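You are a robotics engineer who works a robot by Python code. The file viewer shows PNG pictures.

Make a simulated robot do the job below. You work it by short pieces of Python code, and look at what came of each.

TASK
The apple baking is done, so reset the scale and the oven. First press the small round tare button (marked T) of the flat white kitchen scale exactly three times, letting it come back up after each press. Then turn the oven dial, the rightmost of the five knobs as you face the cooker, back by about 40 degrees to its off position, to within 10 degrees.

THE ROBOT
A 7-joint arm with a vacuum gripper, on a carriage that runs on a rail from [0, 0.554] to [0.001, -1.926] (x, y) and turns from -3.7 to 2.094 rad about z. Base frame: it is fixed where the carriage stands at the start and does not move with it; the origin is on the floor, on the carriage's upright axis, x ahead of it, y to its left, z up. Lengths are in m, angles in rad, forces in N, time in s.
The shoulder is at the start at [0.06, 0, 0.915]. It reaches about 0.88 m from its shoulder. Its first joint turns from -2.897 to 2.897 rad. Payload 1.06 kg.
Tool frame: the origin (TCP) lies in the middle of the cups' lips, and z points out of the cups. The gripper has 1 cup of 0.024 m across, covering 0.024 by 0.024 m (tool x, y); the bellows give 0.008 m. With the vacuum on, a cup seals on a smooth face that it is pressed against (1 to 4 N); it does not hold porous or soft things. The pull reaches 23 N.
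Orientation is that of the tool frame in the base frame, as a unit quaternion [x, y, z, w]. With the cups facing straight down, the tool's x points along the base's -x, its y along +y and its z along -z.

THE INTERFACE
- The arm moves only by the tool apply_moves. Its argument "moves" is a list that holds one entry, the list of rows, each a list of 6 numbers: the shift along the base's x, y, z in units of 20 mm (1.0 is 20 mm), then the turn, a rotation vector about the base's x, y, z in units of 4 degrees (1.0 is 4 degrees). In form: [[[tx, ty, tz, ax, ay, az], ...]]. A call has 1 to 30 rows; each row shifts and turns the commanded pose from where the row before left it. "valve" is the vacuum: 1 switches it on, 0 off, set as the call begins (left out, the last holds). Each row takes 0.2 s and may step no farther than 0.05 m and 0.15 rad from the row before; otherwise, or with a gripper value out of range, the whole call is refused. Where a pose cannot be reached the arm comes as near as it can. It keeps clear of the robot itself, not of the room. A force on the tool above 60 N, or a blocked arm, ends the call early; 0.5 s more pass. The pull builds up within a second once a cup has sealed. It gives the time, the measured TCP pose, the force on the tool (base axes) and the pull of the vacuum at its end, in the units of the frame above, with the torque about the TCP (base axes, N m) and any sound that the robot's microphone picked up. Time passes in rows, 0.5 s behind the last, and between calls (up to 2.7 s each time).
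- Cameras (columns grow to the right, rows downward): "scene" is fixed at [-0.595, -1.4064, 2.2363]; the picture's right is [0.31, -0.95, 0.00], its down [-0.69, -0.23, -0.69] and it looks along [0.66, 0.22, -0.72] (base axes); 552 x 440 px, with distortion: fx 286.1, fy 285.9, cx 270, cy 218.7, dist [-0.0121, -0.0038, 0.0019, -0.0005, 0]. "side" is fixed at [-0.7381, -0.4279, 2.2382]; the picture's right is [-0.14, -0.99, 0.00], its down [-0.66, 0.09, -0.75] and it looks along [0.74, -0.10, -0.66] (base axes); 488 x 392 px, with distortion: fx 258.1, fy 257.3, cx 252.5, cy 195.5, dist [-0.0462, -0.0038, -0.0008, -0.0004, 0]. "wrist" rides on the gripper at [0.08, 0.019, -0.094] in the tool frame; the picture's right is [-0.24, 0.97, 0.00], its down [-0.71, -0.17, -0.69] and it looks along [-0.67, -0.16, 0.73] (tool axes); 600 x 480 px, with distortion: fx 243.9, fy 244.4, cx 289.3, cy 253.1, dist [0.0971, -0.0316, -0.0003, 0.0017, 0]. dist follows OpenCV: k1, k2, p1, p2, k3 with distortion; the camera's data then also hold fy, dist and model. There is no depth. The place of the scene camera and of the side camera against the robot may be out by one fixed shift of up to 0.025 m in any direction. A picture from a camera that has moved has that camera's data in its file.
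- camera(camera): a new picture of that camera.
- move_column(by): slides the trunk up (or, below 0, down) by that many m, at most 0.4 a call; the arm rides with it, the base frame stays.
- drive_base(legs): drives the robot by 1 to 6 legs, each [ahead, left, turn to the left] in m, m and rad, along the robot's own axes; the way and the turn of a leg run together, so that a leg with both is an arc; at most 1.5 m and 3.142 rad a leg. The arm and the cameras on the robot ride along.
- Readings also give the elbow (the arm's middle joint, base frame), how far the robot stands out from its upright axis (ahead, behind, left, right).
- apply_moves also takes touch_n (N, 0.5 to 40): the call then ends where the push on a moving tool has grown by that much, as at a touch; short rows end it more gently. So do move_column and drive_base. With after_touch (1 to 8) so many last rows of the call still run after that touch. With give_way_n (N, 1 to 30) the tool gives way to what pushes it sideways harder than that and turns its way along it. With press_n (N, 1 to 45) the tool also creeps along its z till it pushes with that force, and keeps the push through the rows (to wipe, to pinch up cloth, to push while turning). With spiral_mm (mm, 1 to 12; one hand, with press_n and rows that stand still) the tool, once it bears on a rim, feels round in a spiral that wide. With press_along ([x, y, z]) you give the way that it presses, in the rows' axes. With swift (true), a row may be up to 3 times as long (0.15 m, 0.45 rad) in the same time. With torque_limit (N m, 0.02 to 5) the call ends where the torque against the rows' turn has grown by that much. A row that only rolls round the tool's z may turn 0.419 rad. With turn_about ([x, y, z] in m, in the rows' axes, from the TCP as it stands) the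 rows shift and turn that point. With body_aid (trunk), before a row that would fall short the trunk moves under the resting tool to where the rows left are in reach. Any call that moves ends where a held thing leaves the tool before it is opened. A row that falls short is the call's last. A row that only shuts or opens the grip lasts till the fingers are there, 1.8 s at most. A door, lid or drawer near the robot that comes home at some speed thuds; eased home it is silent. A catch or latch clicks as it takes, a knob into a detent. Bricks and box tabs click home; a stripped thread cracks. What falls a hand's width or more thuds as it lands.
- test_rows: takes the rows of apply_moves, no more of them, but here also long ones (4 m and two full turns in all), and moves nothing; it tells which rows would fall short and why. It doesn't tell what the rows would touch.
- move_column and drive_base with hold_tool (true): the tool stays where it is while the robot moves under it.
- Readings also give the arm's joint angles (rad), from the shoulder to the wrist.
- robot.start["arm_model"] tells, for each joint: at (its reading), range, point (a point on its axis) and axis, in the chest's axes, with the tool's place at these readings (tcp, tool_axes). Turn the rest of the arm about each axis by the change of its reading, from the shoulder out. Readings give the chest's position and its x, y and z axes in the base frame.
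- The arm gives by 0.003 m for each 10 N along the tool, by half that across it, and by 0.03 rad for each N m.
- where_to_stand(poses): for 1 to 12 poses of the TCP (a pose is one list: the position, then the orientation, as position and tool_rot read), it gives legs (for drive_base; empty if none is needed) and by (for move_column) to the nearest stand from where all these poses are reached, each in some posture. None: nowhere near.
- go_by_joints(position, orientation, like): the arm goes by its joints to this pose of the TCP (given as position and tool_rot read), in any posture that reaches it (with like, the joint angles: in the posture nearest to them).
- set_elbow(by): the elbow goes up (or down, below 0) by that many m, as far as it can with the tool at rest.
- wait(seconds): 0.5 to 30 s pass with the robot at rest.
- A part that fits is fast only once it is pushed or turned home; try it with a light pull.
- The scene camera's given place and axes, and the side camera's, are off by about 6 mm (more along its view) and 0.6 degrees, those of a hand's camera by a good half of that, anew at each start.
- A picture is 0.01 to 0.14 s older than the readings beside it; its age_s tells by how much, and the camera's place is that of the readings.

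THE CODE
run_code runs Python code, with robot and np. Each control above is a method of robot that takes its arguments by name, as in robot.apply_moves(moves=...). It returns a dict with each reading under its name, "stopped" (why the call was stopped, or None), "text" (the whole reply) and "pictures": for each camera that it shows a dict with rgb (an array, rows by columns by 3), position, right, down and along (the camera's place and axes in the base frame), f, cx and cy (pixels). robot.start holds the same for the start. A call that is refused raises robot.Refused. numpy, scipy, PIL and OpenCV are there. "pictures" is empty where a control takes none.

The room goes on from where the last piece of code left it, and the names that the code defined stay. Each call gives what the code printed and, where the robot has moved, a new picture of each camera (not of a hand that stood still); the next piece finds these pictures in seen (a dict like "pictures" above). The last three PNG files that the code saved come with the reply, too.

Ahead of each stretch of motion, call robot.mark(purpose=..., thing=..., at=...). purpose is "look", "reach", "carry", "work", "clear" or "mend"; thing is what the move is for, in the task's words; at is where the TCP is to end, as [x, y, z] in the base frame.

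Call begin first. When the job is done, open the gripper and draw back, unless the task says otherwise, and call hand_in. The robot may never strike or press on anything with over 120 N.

Request:
begin()

```text
The code runs in /workdir/runs/start0.
clock: 0.0
position: [0.4351, 0.0525, 1.2222]
tool_rot: [-0.001, 1.0, 0.0, 0.0]
wrist_force: [0.1, 0.2, -0.3]
ft_torque: [-0.04, -0.04, 0.0]
pull: 0.1
joint angles: [-0.119, 0.126, 0.023, 1.012, -0.003, 2.004, 0.14]
elbow: [0.1365, 0.0115, 1.2384]
trunk travel left (down, up): [-0.322, 0.268]
robot x, y, heading: [0.0012, -0.0009, 0.0]
stands out: [0.479, 0.223, 0.764, 2.136]
chest position: [-0.0003, 0.0002, 0.9152]
chest axes: [[1.0, 0.0, 0.0], [0.0, 1.0, 0.0], [0.0, 0.0, 1.0]]
at 0 s; pictures: scene, wrist, side
```

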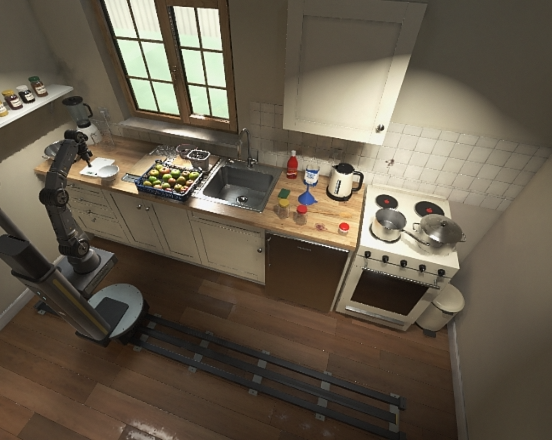

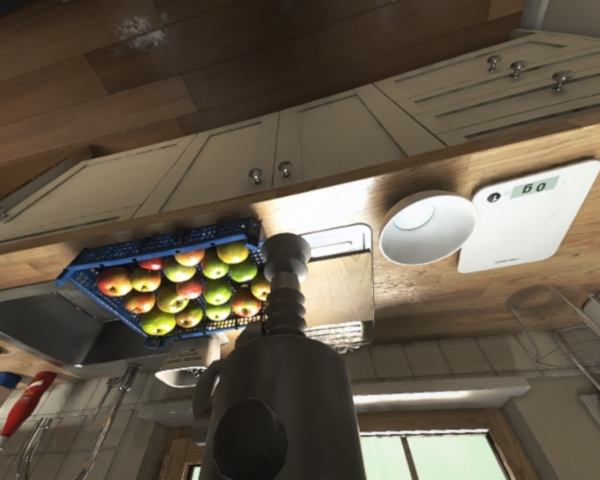

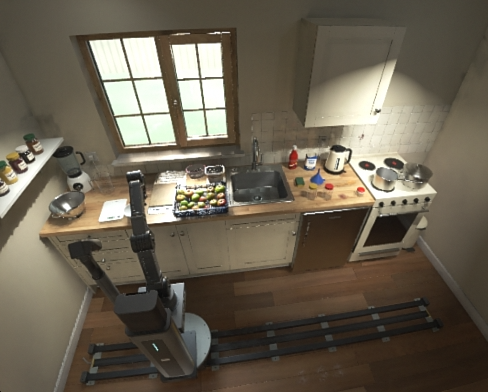

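```python
import cv2, json
from PIL import Image
S=robot.start
print({k:v for k,v in S.items() if k not in('pictures',)})
for k,p in S['pictures'].items():
    print(k,{a:b for a,b in p.items() if a!='rgb'})
def crop(p,box,s,name):
    im=Image.fromarray(p['rgb'] if isinstance(p,dict) else p).crop(box)
    im=im.resize((int(im.width*s),int(im.height*s)),Image.BICUBIC); im.save(name)
P0=S['pictures']
crop(P0['wrist'],(440,130,600,300),6,'a.png')
crop(P0['scene'],(330,170,490,340),6,'b.png')
crop(P0['side'],(340,140,460,270),8,'c.png')
```

```text
{'stopped': None, 'text': 'clock: 0.0\nposition: [0.4351, 0.0525, 1.2222]\ntool_rot: [-0.001, 1.0, 0.0, 0.0]\nwrist_force: [0.1, 0.2, -0.3]\nft_torque: [-0.04, -0.04, 0.0]\npull: 0.1\njoint angles: [-0.119, 0.126, 0.023, 1.012, -0.003, 2.004, 0.14]\nelbow: [0.1365, 0.0115, 1.2384]\ntrunk travel left (down, up): [-0.322, 0.268]\nrobot x, y, heading: [0.0012, -0.0009, 0.0]\nstands out: [0.479, 0.223, 0.764, 2.136]\nchest position: [-0.0003, 0.0002, 0.9152]\nchest axes: [[1.0, 0.0, 0.0], [0.0, 1.0, 0.0], [0.0, 0.0, 1.0]]', 'clock': 0.0, 'position': [0.4351, 0.0525, 1.2222], 'tool_rot': [-0.001, 1.0, 0.0, 0.0], 'wrist_force': [0.1, 0.2, -0.3], 'ft_torque': [-0.04, -0.04, 0.0], 'pull': 0.1, 'joint angles': [-0.119, 0.126, 0.023, 1.012, -0.003, 2.004, 0.14], 'elbow': [0.1365, 0.0115, 1.2384], 'trunk travel left (down, up)': [-0.322, 0.268], 'robot x, y, heading': [0.0012, -0.0009, 0.0], 'stands out': [0.479, 0.223, 0.764, 2.136], 'chest position': [-0.0003, 0.0002, 0.9152], 'chest axes': [[1.0, 0.0, 0.0], [0.0, 1.0, 0.0], [0.0, 0.0, 1.0]], 'arm_model': {'at': [-0.11833, 0.12549, 0.02321, 1.01177, -0.00314, 2.00434, 0.14015], 'range': [[-2.86234, 2.86234], [-1.46608, 2.05949], [-2.56563, 2.56563], [0.03491, 2.56563], [-2.86234, 2.86234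], [-2.00713, 2.00713], [-3.00197, 3.00197]], 'point': [[0.06, 0.0, -0.1637], [0.06, 0.0, 0.0], [0.0724, 0.0015, 0.0986], [0.1375, 0.0101, 0.3241], [0.2221, 0.0219, 0.4044], [0.4346, 0.0519, 0.5037], [0.4346, 0.0519, 0.4337]], 'axis': [[0.0, 0.0, -1.0], [-0.1181, 0.993, 0.0], [0.1243, 0.0148, 0.9921], [-0.141, 0.99, 0.0029], [0.8986, 0.1268, 0.4201], [-0.1397, 0.9902, 0.0], [0.0, 0.0, -1.0]], 'slides': [False, False, False, False, False, False, False], 'tcp': [0.4346, 0.0519, 0.3057], 'tool_axes': [[-1.0, 0.0, 0.0], [0.0, 1.0, 0.0], [0.0, 0.0, -1.0]]}}
scene {'position': array([-0.595 , -1.4064,  2.2363]), 'right': array([ 0.314 , -0.9494,  0.    ]), 'down': array([-0.6856, -0.2268, -0.6917]), 'along': array([ 0.6567,  0.2172, -0.7222]), 'f': 286.1, 'cx': 270.0, 'cy': 218.7, 'fy': 285.9, 'dist': array([-0.0121, -0.0038,  0.0019, -0.0005,  0.    ]), 'model': 'radial', 'age_s': 0.069}
wrist {'position': array([0.3545, 0.0711, 1.3138]), 'right': array([2.360e-01, 9.718e-01, 1.000e-04]), 'down': array([ 0.7078, -0.1719,  0.6852]), 'along': array([ 0.6658, -0.1617, -0.7283]), 'f': 243.9, 'cx': 289.3, 'cy': 253.1, 'fy': 244.4, 'dist': array([ 0.0971, -0.0316, -0.0003,  0.0017,  0.    ]), 'model': 'radial', 'age_s': 0.034}
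side {'position': array([-0.7381, -0.4279,  2.2382]), 'right': array([-0.1392, -0.9903,  0.    ]), 'down': array([-0.6552,  0.0921, -0.7498]), 'along': array([ 0.7425, -0.1044, -0.6616]), 'f': 258.1, 'cx': 252.5, 'cy': 195.5, 'fy': 257.3, 'dist': array([-0.0462, -0.0038, -0.0008, -0.0004,  0.    ]), 'model': 'radial', 'age_s': 0.067}
at 0 s; pictures: a.png, b.png, c.png
```

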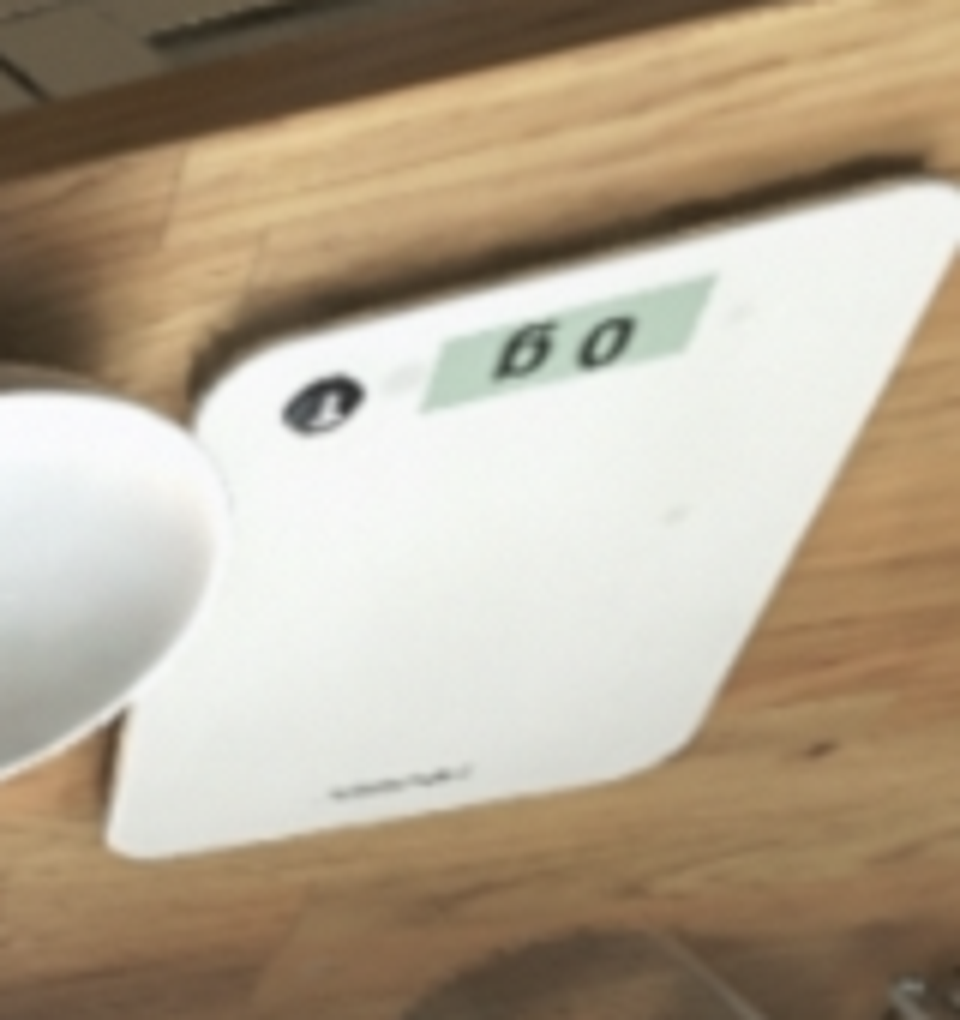

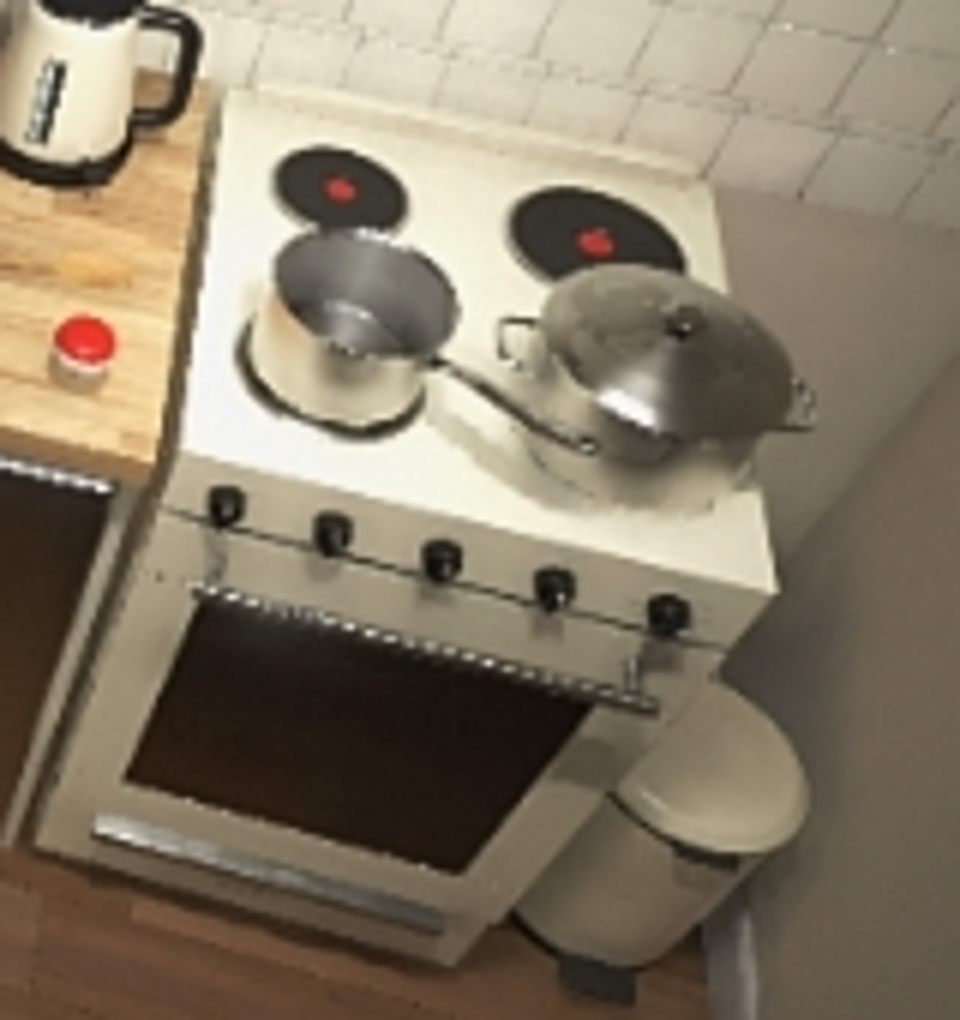

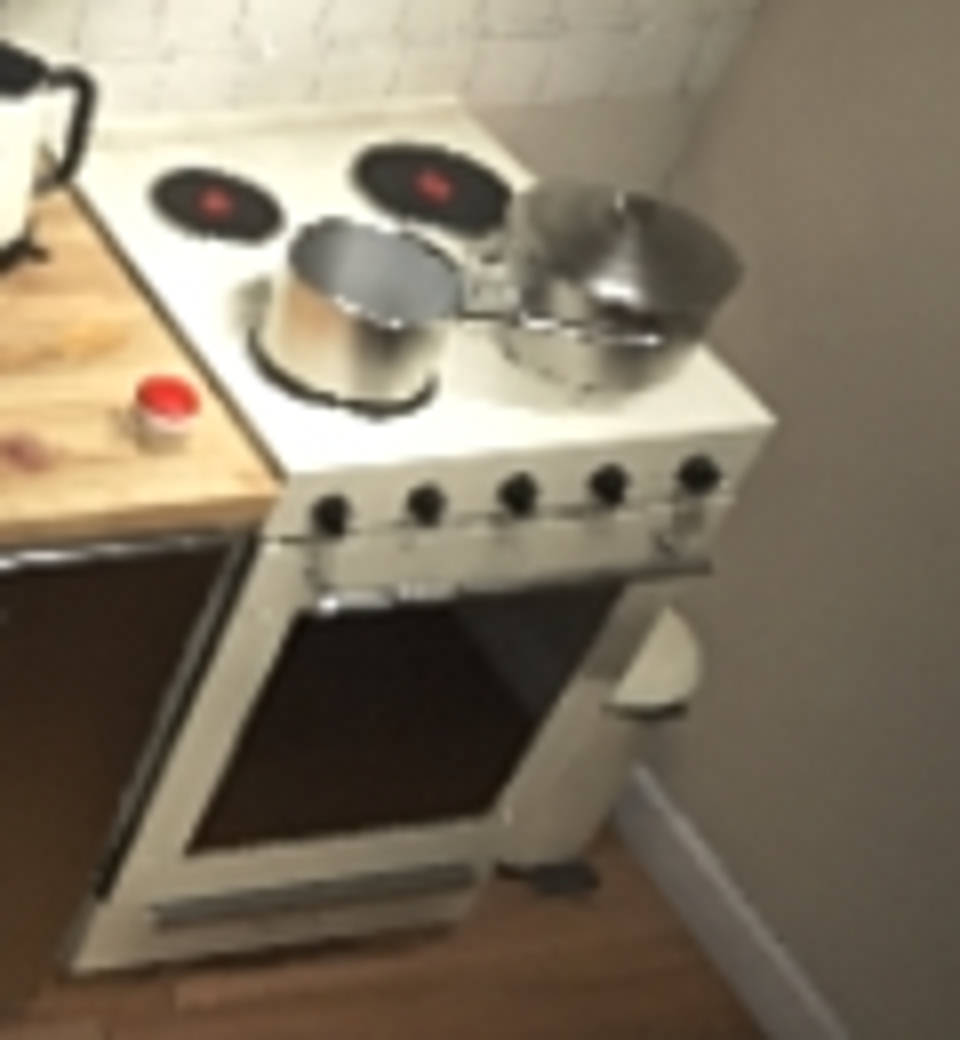

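```python
from scipy.spatial.transform import Rotation as Rot
def Kof(p): return np.array([[p['f'],0,p['cx']],[0,p.get('fy',p['f']),p['cy']],[0,0,1.]])
def Rof(p): return np.array([p['right'],p['down'],p['along']]).T
def ray(p,uv):
    n=cv2.undistortPointsIter(np.array([[uv]],float),Kof(p),np.array(p['dist']),None,None,(3,100,1e-10))[0,0]
    d=Rof(p)@np.array([n[0],n[1],1]); return np.array(p['position']),d/np.linalg.norm(d)
def proj(p,X):
    X=np.atleast_2d(np.array(X,float)); c=(X-p['position'])@Rof(p)
    return cv2.projectPoints(c,np.zeros(3),np.zeros(3),Kof(p),np.array(p['dist']))[0][:,0]
def tri(*rs):
    A=np.zeros((3,3));b=np.zeros(3)
    for o,d in rs:
        M=np.eye(3)-np.outer(d,d);A+=M;b+=M@o
    X=np.linalg.solve(A,b)
    return X,[float(np.linalg.norm(np.cross(X-o,d))) for o,d in rs]
def hit(r,ax,v):
    o,d=r; return o+d*(v-o[ax])/d[ax]
np.set_printoptions(precision=4,suppress=True)
crop(P0['side'],(80,170,180,250),10,'a.png')
crop(P0['scene'],(60,130,160,210),10,'b.png')
crop(P0['wrist'],(360,150,520,290),6,'c.png')
for z in (.9,.92,.94): print(hit(ray(P0['wrist'],(493.7,197.2)),2,z))
sc=[(226,507),(332,533),(441,560),(554,587),(669,615)]
sd=[(331,515),(425,505),(518,494),(609,484),(699,474)]
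for a,b in zip(sc,sd):
    print(tri(ray(P0['scene'],(330+a[0]/6-.5,170+a[1]/6-.5)),ray(P0['side'],(340+b[0]/8-.5,140+b[1]/8-.5))))
```

```text
[0.6847 0.3765 0.9   ]
[0.6688 0.3618 0.92  ]
[0.6528 0.347  0.94  ]
(array([ 0.5681, -1.6349,  0.8565]), [0.0024389306443178536, 0.002438930644317675])
(array([ 0.5684, -1.7374,  0.8564]), [0.002235245437982004, 0.0022352454379815684])
(array([ 0.568 , -1.84  ,  0.8577]), [0.002630898551327688, 0.0026308985513278193])
(array([ 0.5698, -1.9445,  0.8566]), [0.00222973004712176, 0.0022297300471218425])
(array([ 0.5694, -2.0476,  0.8578]), [0.0019984987605460524, 0.0019984987605456213])
at 0 s; pictures: a.png, b.png, c.png
```

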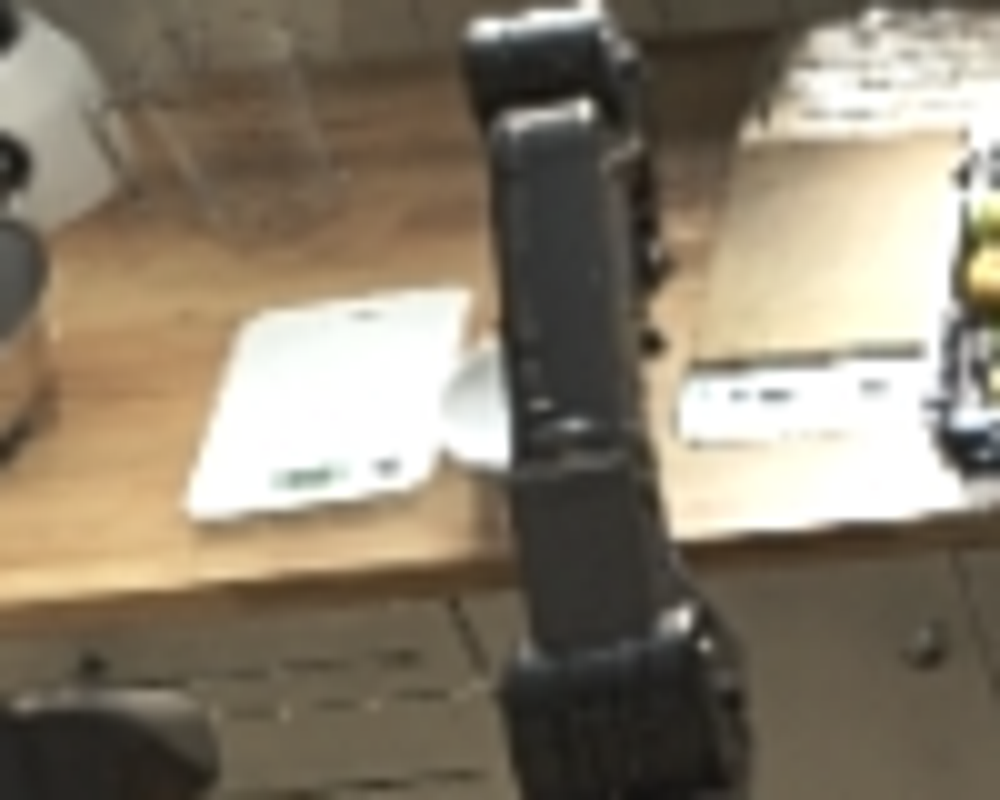

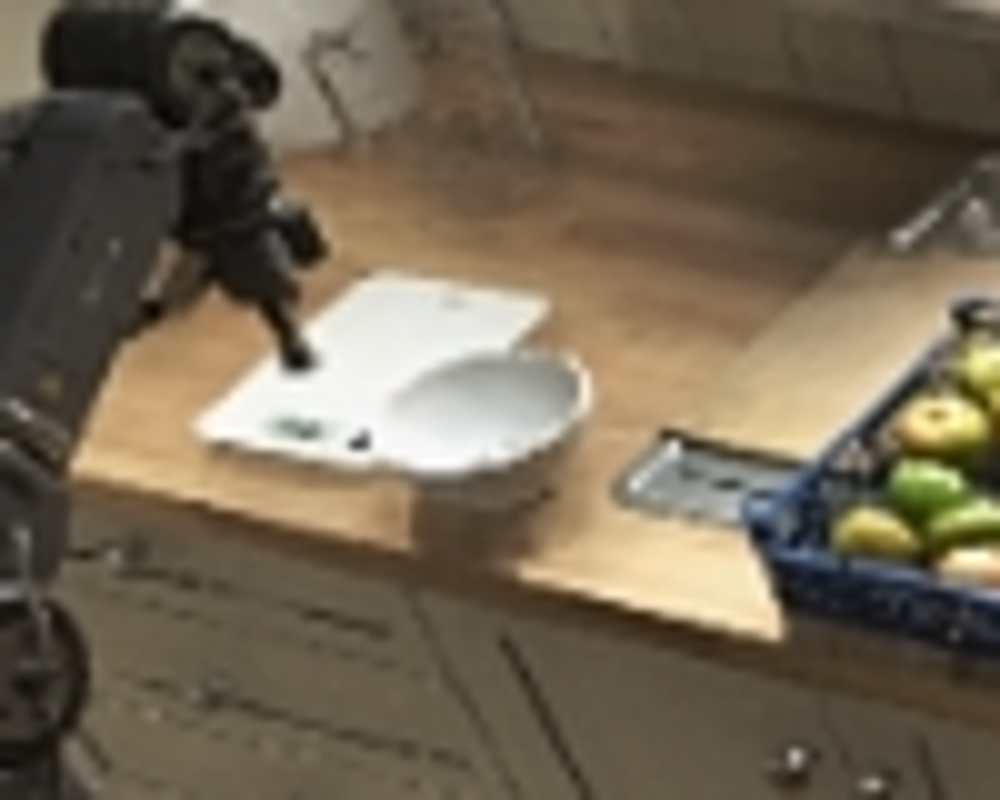

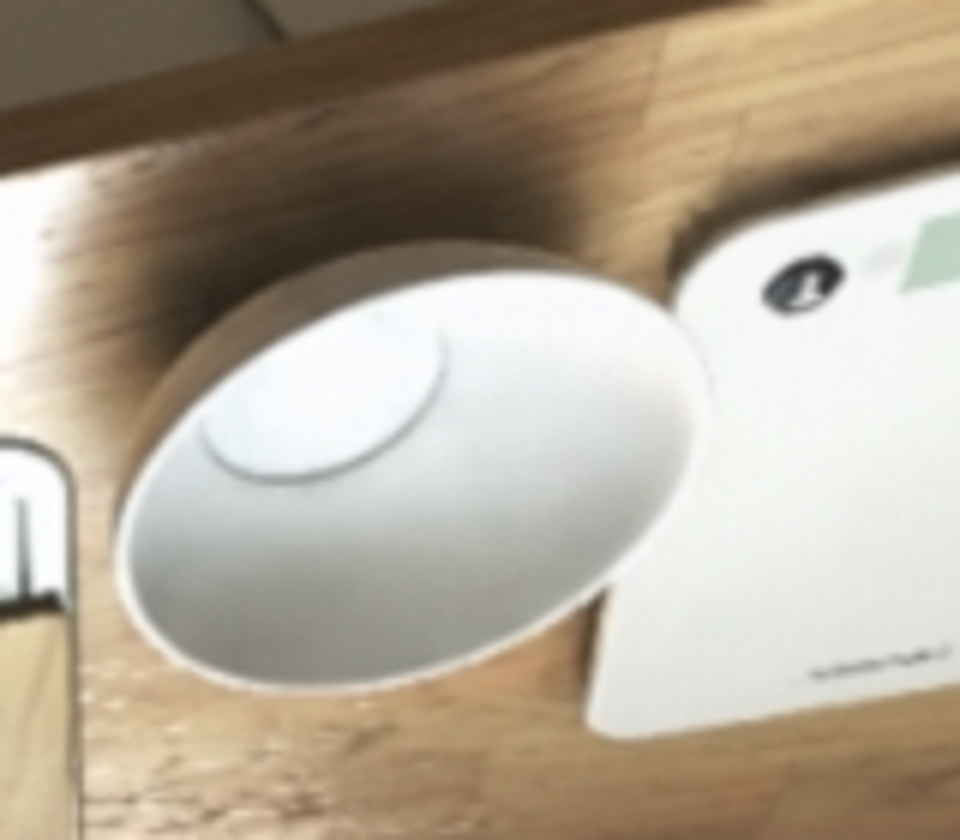

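```python
rw=ray(P0['wrist'],(440+323/6-.5,130+405/6-.5))
rs=ray(P0['scene'],(60+36.0-.5,130+44.0-.5))
rd=ray(P0['side'],(80+38.7-.5,170+46.6-.5))
print(tri(rw,rs,rd),tri(rs,rd),tri(rw,rd))
# cup tip as check
print(proj(P0['scene'],S['position']), (60+29.9-.5,130+36.3-.5))
print(proj(P0['wrist'],S['position']))
# logo
print(tri(ray(P0['wrist'],(440+400/6-.5,130+784/6-.5)),ray(P0['scene'],(60+45.3-.5,130+30.0-.5)),ray(P0['side'],(80+36.4-.5,170+31.5-.5))))
# bowl rim
rim=[(118,570),(200,400),(350,300),(520,268),(660,305),(710,410),(640,550),(480,660),(320,695),(180,665)]
for z in (.96,.98,1.0):
    pts=np.array([hit(ray(P0['wrist'],(360+u/6-.5,150+v/6-.5)),2,z) for u,v in rim])
    A=np.c_[2*pts[:,:2],np.ones(len(pts))];s=np.linalg.lstsq(A,(pts[:,:2]**2).sum(1),rcond=None)[0]
    print(z,s[:2],np.sqrt(s[2]+s[0]**2+s[1]**2), (proj(P0['scene'],[s[0],s[1],z])-[59.5,129.5])*10)
```

```text
(array([0.602 , 0.3172, 0.9761]), [0.017417227862313516, 0.012335552772920647, 0.005618770420108686]) (array([0.5853, 0.3105, 0.9811]), [0.0022554551928585507, 0.0022554551928582116]) (array([0.6674, 0.3584, 0.9133]), [0.006654747876536665, 0.006654747876536521])
[[ 94.962  163.6407]] (89.4, 165.8)
[[291.1525 248.1113]]
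(array([0.7478, 0.3638, 0.9875]), [0.008377779029950108, 0.00528818415658283, 0.0032370830645320928])
0.96 [0.6909 0.2426] 0.08015480100601188 [[546.8786 394.3854]]
0.98 [0.6718 0.2329] 0.07562372124309294 [[529.8497 389.4611]]
1.0 [0.6528 0.2232] 0.07109264148017663 [[512.3486 384.4009]]
at 0 s; pictures: none, as the robot has not moved
```

```python
def gam(p,g=.55): return (255*(p['rgb']/255.)**g).astype(np.uint8)
def avg(cam,n=8):
    ps=[robot.camera(camera=cam)['pictures'][cam] for i in range(n)]
    p=dict(ps[-1]); p['rgb']=np.mean([q['rgb'] for q in ps],0).round().astype(np.uint8); return p
crop(gam(P0['wrist']),(160,210,420,480),4,'a.png')
crop(gam(P0['scene']),(0,110,200,360),4,'b.png')
crop(gam(P0['side']),(40,150,260,392),4,'c.png')
def rows_to(p0,q0,p1,q1,n):
    dp=(np.array(p1)-p0)/n/.02
    rv=(Rot.from_quat(q1)*Rot.from_quat(q0).inv()).as_rotvec()/n/np.radians(4)
    return [list(map(float,np.r_[dp,rv]))]*n
print(robot.test_rows(moves=[rows_to(S['position'],S['tool_rot'],[.66,.355,1.05],[0,1,0,0],4)+rows_to([.66,.355,1.05],[0,1,0,0],[.68,.37,.9],[0,1,0,0],3)])['text'])
print(robot.where_to_stand(poses=[[.66,.355,1.05,0,1,0,0],[.68,.37,.9,0,1,0,0]])['text'])
```

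```text
would fall short: row 3, 4, 5, 6, 7 (row 3: joint 6 at its end (1 is at the shoulder); short by 0.08 m and 0.0 rad; no clear posture reaches the last pose from here; with body_aid the robot looks for a place from which the rows are in reach)
legs: [[-0.0002, 0.3006, 0.0]]
by: 0.2
at 0 s; pictures: scene, wrist, side, a.png, b.png, c.png
```

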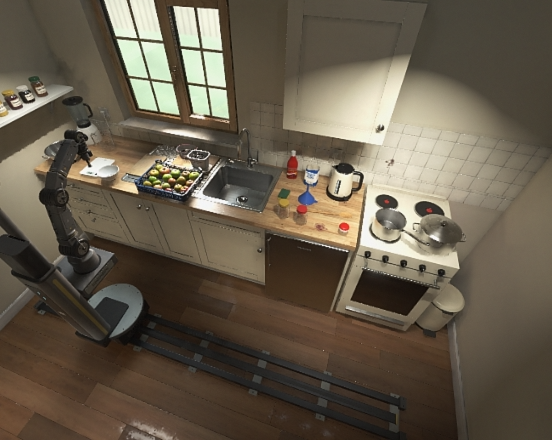

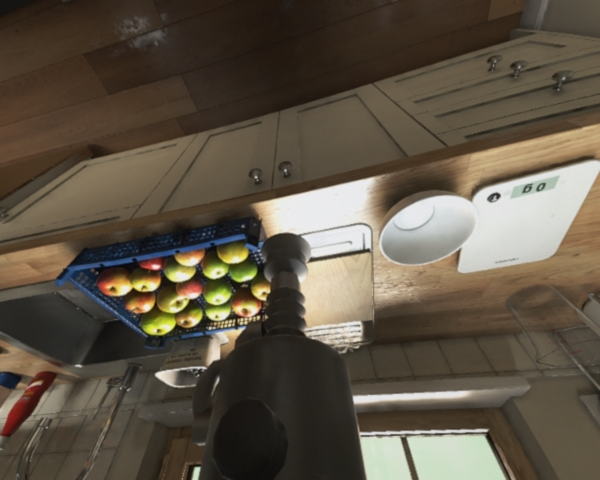

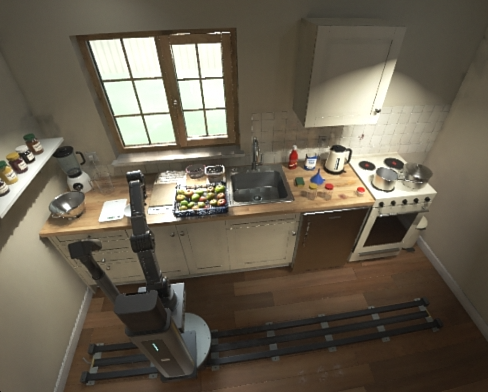

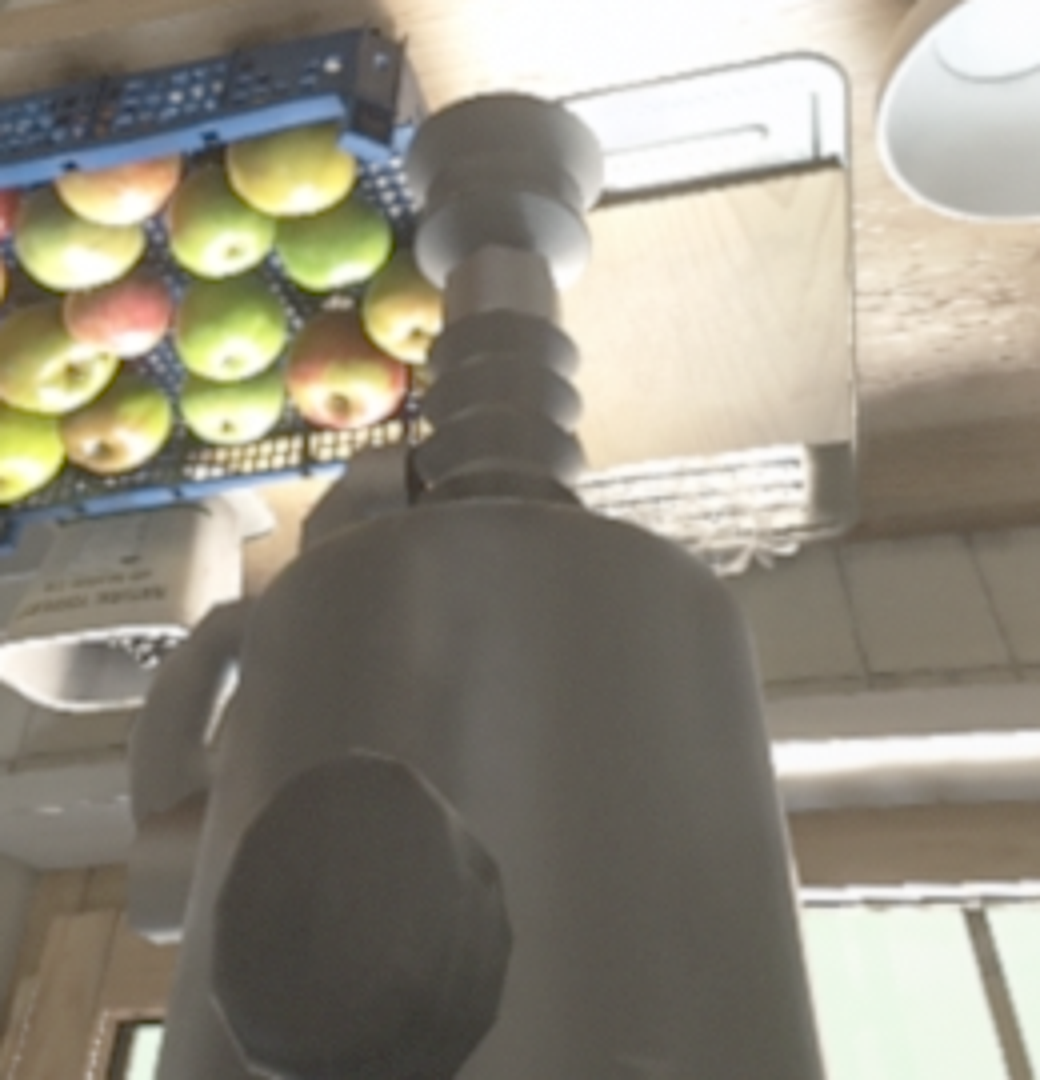

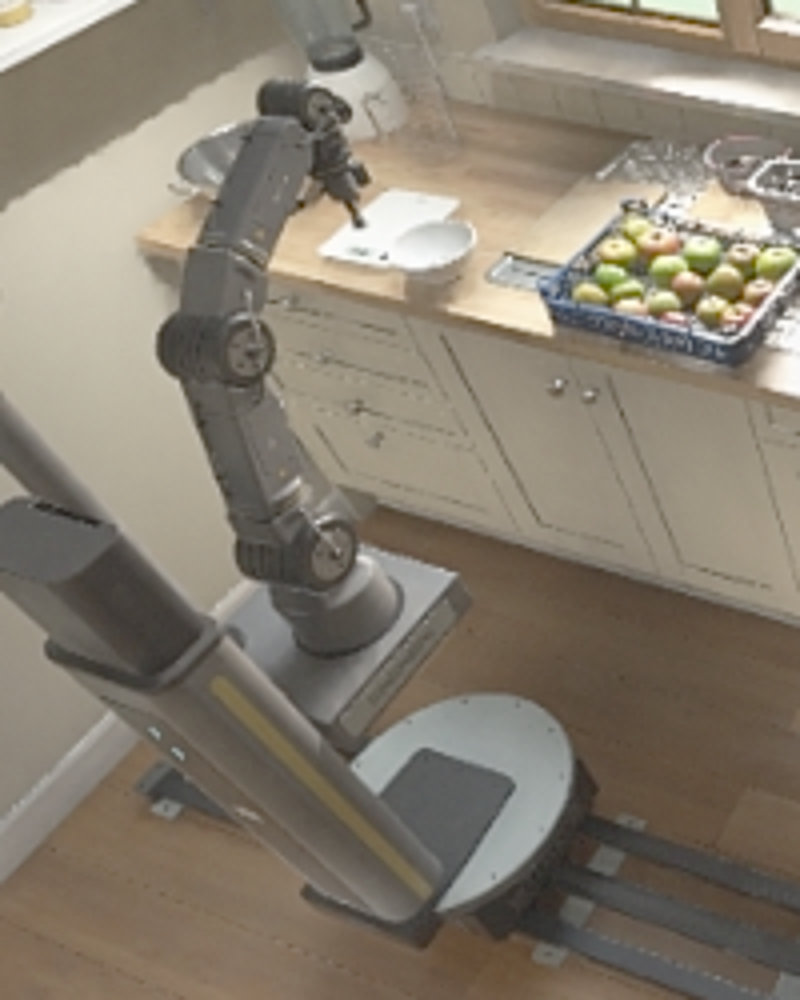

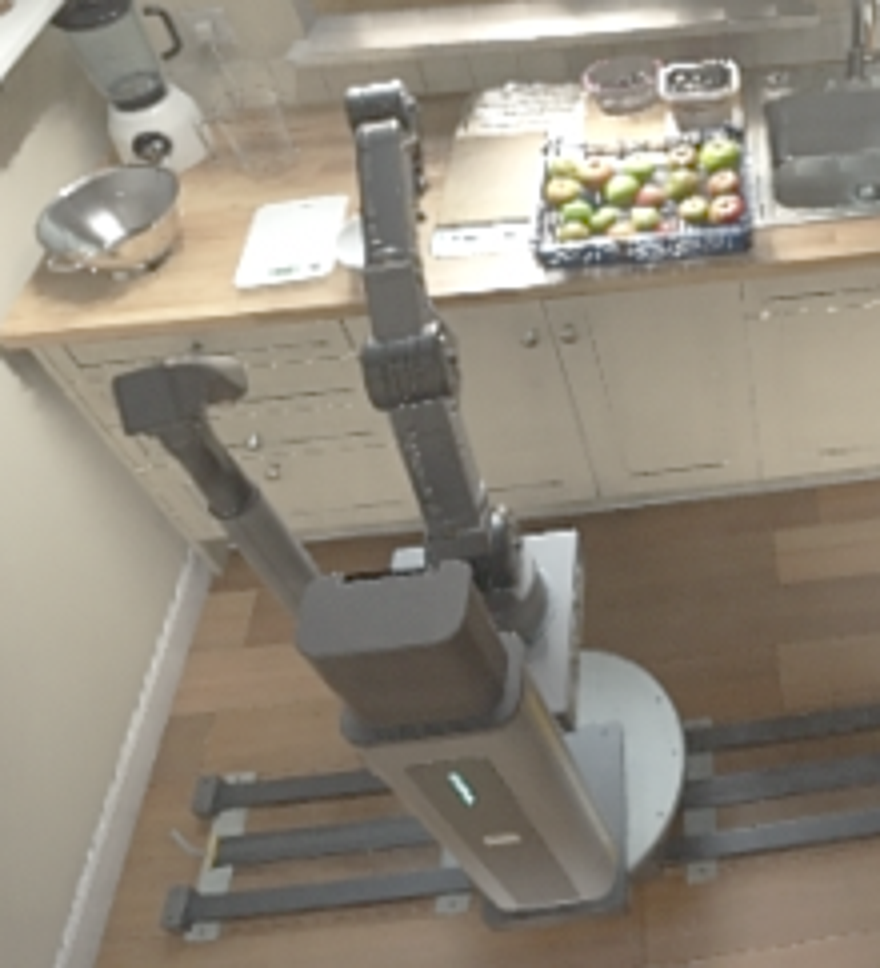

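```python
crop(gam(P0['scene'],.7),(0,60,120,200),7,'a.png')
crop(gam(P0['side'],.7),(0,120,120,260),7,'b.png')
print('shelf corner',tri(ray(P0['scene'],(74,87)),ray(P0['side'],(62,137))))
print('counter corner',tri(ray(P0['scene'],(34,169)),ray(P0['side'],(40,233))))
for z in (1.5,1.6,1.7,1.8): print('head',hit(ray(P0['side'],(68,245)),2,z),hit(ray(P0['side'],(101,243)),2,z), proj(P0['scene'],hit(ray(P0['side'],(85,255)),2,z-.1)))
AM=S['arm_model']
def fk(q,chest=(0,0,.9152)):
    T=np.eye(4); pts=[]
    for i in range(7):
        a=np.array(AM['axis'][i]);a/=np.linalg.norm(a);p=np.array(AM['point'][i])
        pts.append((T@np.r_[p,1])[:3]+chest)
        R=Rot.from_rotvec(a*(q[i]-AM['at'][i])).as_matrix()
        M=np.eye(4);M[:3,:3]=R;M[:3,3]=p-R@p;T=T@M
    return (T@np.r_[AM['tcp'],1])[:3]+chest, T[:3,:3]@np.array(AM['tool_axes']).T, np.array(pts)
for ps in ([[.66,.355,.97,0,1,0,0],[.67,.36,.91,0,1,0,0]],[[.66,.355,1.0,0,1,0,0],[.68,.37,.9,0,1,0,0]]):
    print(robot.where_to_stand(poses=ps)['text'])
```

```text
shelf corner (array([1.0096, 0.6661, 1.3916]), [0.0017246066906601533, 0.0017246066906602714])
counter corner (array([0.4905, 0.7927, 0.9819]), [0.0040625898878349585, 0.004062589887834949])
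head [-0.0869  0.1567  1.5   ] [-0.0924  0.0365  1.5   ] [[-14.6417 188.6137]]
head [-0.1751  0.0775  1.6   ] [-0.1799 -0.0264  1.6   ] [[-38.3808 185.5781]]
head [-0.2633 -0.0017  1.7   ] [-0.2673 -0.0893  1.7   ] [[-68.091  181.7876]]
head [-0.3515 -0.0809  1.8   ] [-0.3548 -0.1522  1.8   ] [[-106.0529  176.959 ]]
legs: [[-0.0002, 0.3006, 0.0]]
by: 0.2
legs: [[-0.0002, 0.3006, 0.0]]
by: 0.2
at 0 s; pictures: scene, wrist, side, a.png, b.png
```

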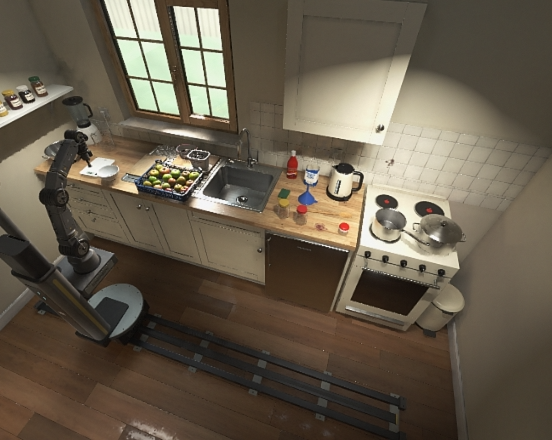

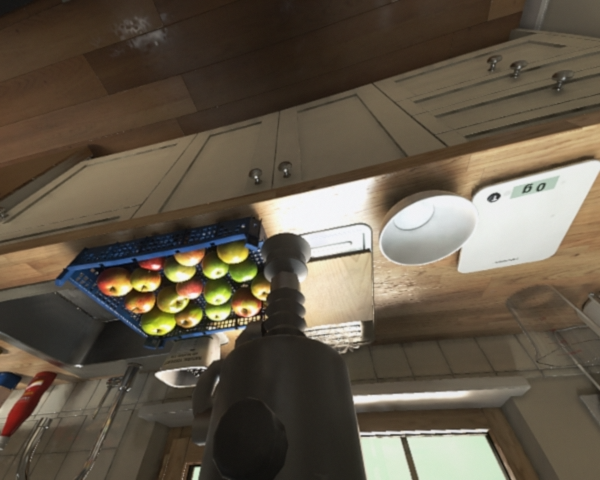

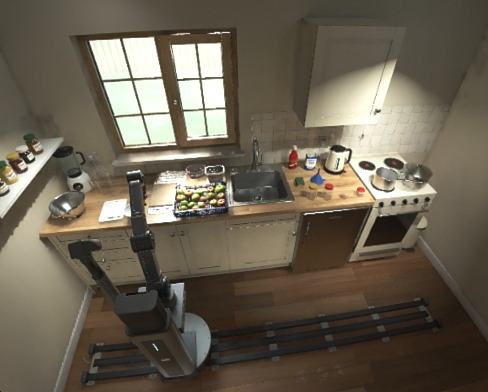

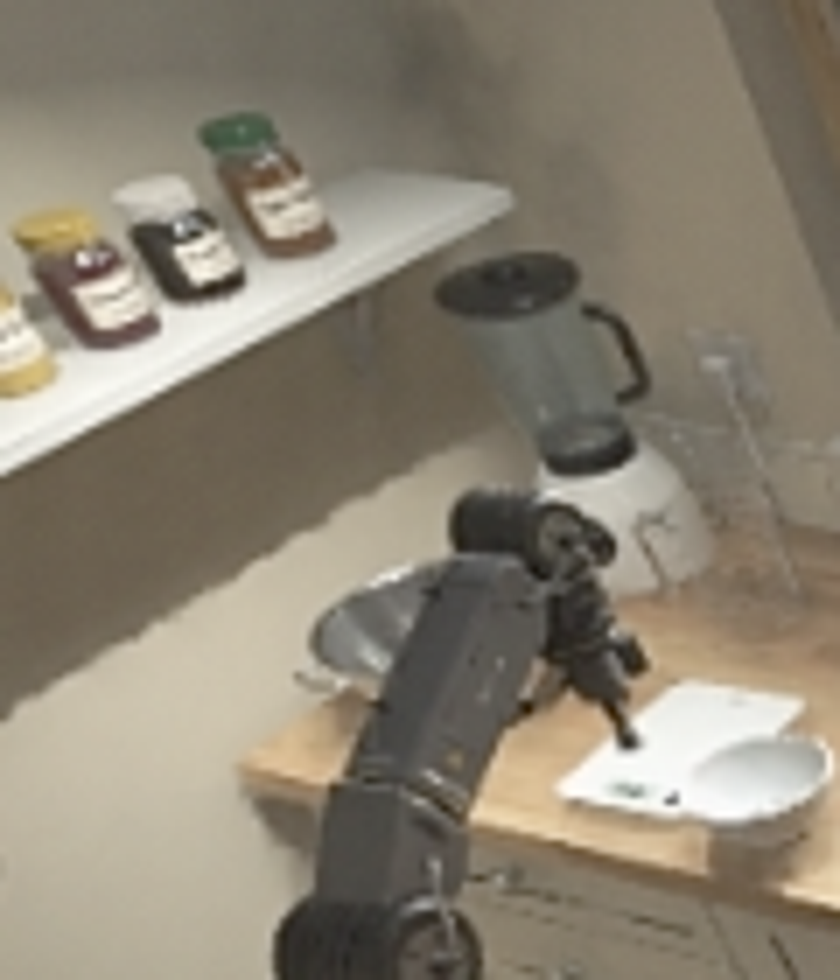

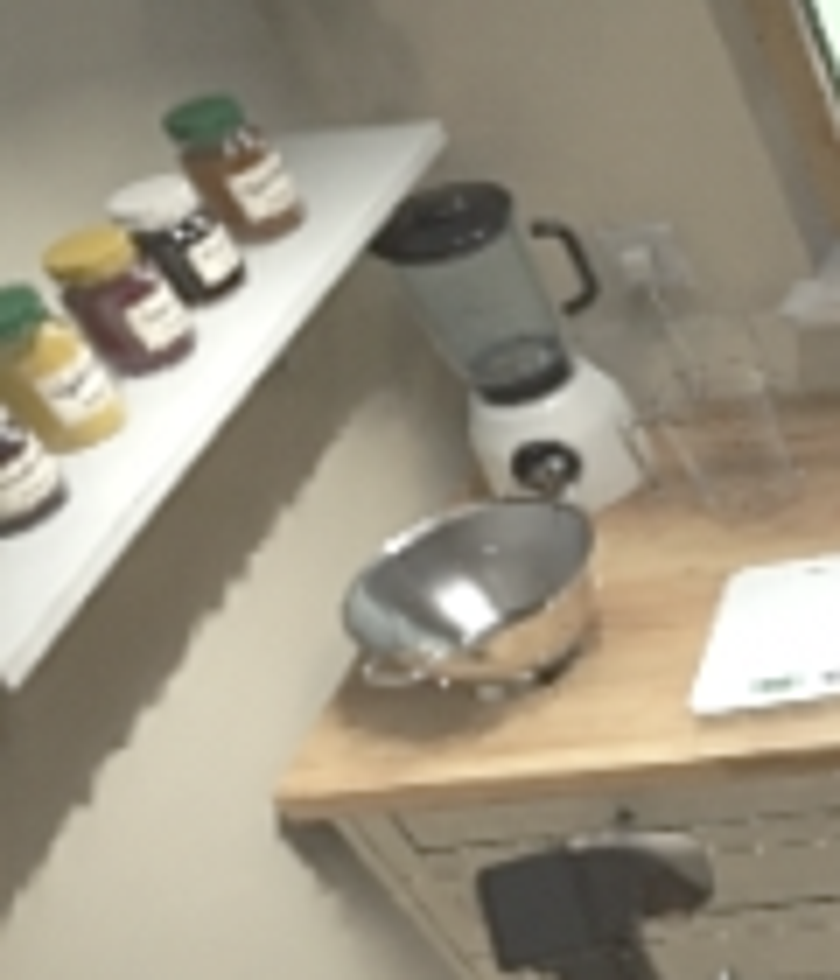

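```python
robot.mark(purpose="reach",thing="tare button of the kitchen scale",at=[0.435,0.353,1.222])
r=robot.drive_base(legs=[[0,0.30,0]])
print(r['text'])
P1={c:avg(c,4) for c in('wrist','scene','side')}
print({a:b for a,b in P1['wrist'].items() if a!='rgb'})
crop(P1['wrist'],(180,170,420,350),4,'a.png')
```

```text
clock: 2.2
position: [0.4346, 0.3466, 1.221]
tool_rot: [0.001, 1.0, 0.0, 0.0]
wrist_force: [0.9, 0.4, 0.4]
ft_torque: [-0.02, 0.01, 0.02]
pull: 0.1
joint angles: [-0.119, 0.126, 0.023, 1.012, -0.003, 2.004, 0.14]
elbow: [0.1346, 0.3032, 1.2408]
trunk travel left (down, up): [-0.322, 0.268]
robot x, y, heading: [0.0003, 0.2974, -0.004]
stands out: [0.48, 0.223, 0.47, 2.431]
chest position: [-0.0005, 0.2946, 0.915]
chest axes: [[1.0, -0.0032, -0.0002], [0.0032, 1.0, 0.0], [0.0002, 0.0, 1.0]]
{'position': array([0.3558, 0.3644, 1.3143]), 'right': array([0.2382, 0.9712, 0.0013]), 'down': array([ 0.7076, -0.1744,  0.6848]), 'along': array([ 0.6653, -0.1622, -0.7288]), 'f': 243.9, 'cx': 289.3, 'cy': 253.1, 'fy': 244.4, 'dist': array([ 0.0971, -0.0316, -0.0003,  0.0017,  0.    ]), 'model': 'radial', 'age_s': 0.052}
at 2 s; pictures: scene, wrist, side, a.png
```

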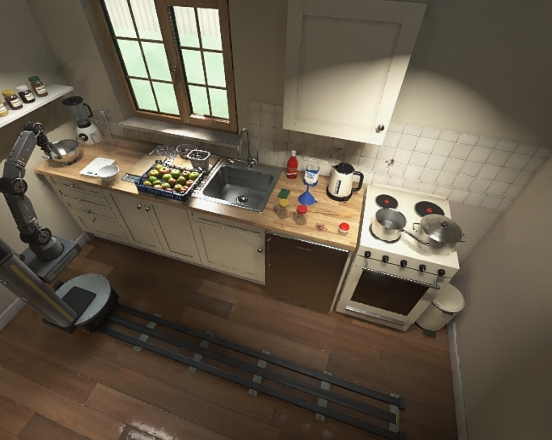

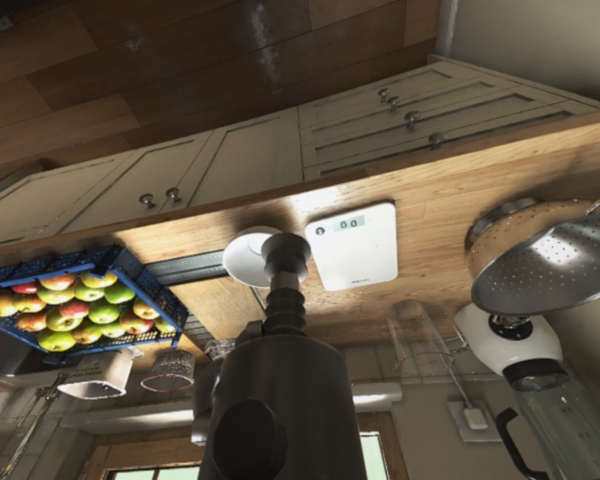

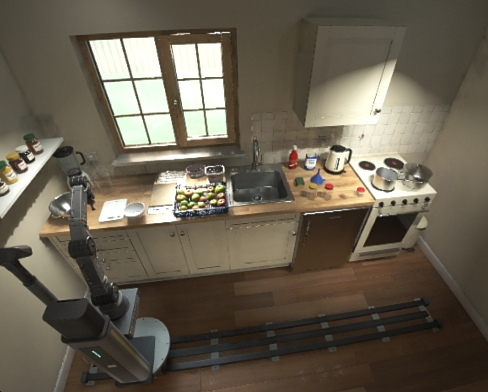

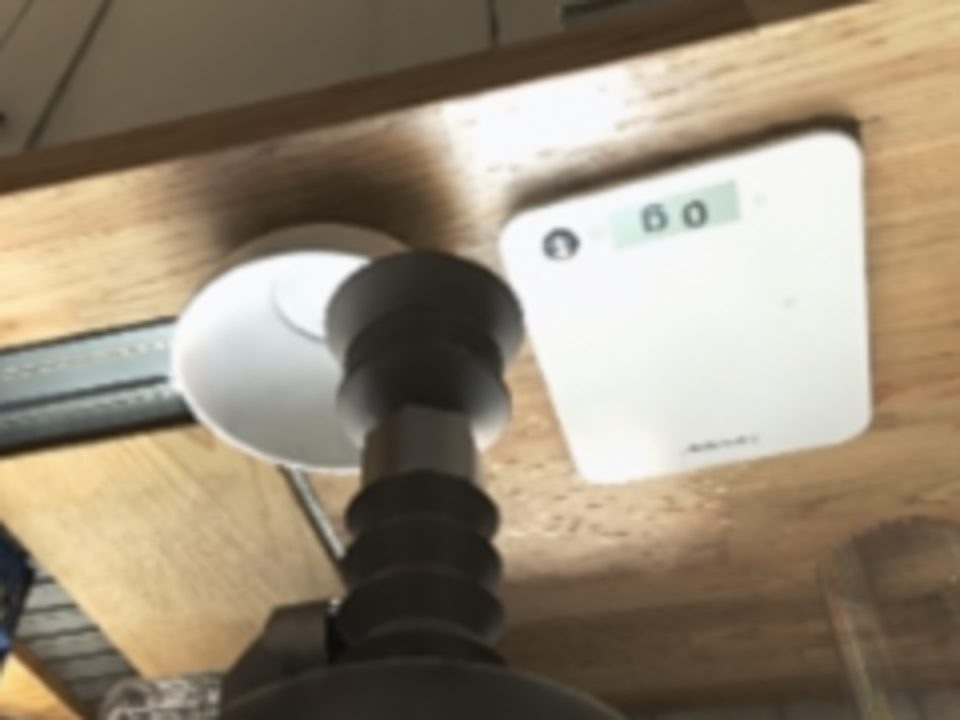

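```python
def c0(u,v): return (440+u/6-.5,130+v/6-.5)
def c1(u,v): return (180+u/4-.5,170+v/4-.5)
pairs={'btn':((323,405),(560,244)),'d1':((441,341),(611,212)),'d2':((720,272),(737,180)),'d3':((695,352),(741,219)),'d4':((420,414),(617,249)),'logo':((400,784),(722,444)),'spot':((677,515),(789,302))}
for k,(a,b) in pairs.items(): print(k,tri(ray(P0['wrist'],c0(*a)),ray(P1['wrist'],c1(*b))))
print('bowl left',[ (z,hit(ray(P1['wrist'],c1(172,350)),2,z)) for z in (.96,.98,1.0)])
crop(gam(P1['wrist'],.8),(250,215,340,285),12,'a.png')
crop(gam(P0['wrist'],.8),(250,215,340,285),12,'b.png')
for P,rr in ((P0['wrist'],S),(P1['wrist'],r)):
    Rt=Rot.from_quat(rr['tool_rot']).as_matrix()
    print(Rt.T@(P['position']-rr['position']), (Rt.T@Rof(P)).T)
print(robot.camera(camera='wrist')['text'])
```

```text
btn (array([0.6585, 0.3518, 0.9329]), [0.0004273866682132566, 0.00042738666821304157])
d1 (array([0.648 , 0.3784, 0.9289]), [0.0007288762418647644, 0.000728876241864685])
d2 (array([0.6417, 0.4366, 0.9317]), [0.0009238768498243535, 0.0009238768498242353])
d3 (array([0.6627, 0.4371, 0.9355]), [0.00030279967997520676, 0.0003027996799753871])
d4 (array([0.6692, 0.3785, 0.9319]), [0.0004581681738366376, 0.00045816817383678287])
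logo (array([0.8301, 0.4211, 0.9328]), [0.0004807529925114751, 0.00048075299251153106])
spot (array([0.725 , 0.4596, 0.9321]), [0.0004667601877244061, 0.000466760187724462])
bowl left [(0.96, array([0.6575, 0.1526, 0.96  ])), (0.98, array([0.6405, 0.1645, 0.98  ])), (1.0, array([0.6234, 0.1765, 1.    ]))]
[ 0.0806  0.0188 -0.0916] [[-0.2379  0.9713 -0.0001]
 [-0.7075 -0.1733 -0.6852]
 [-0.6655 -0.163   0.7283]]
[ 0.0788  0.0176 -0.0933] [[-0.2363  0.9717 -0.0013]
 [-0.7079 -0.173  -0.6848]
 [-0.6656 -0.1609  0.7288]]
taken
at 2 s; pictures: a.png, b.png
```

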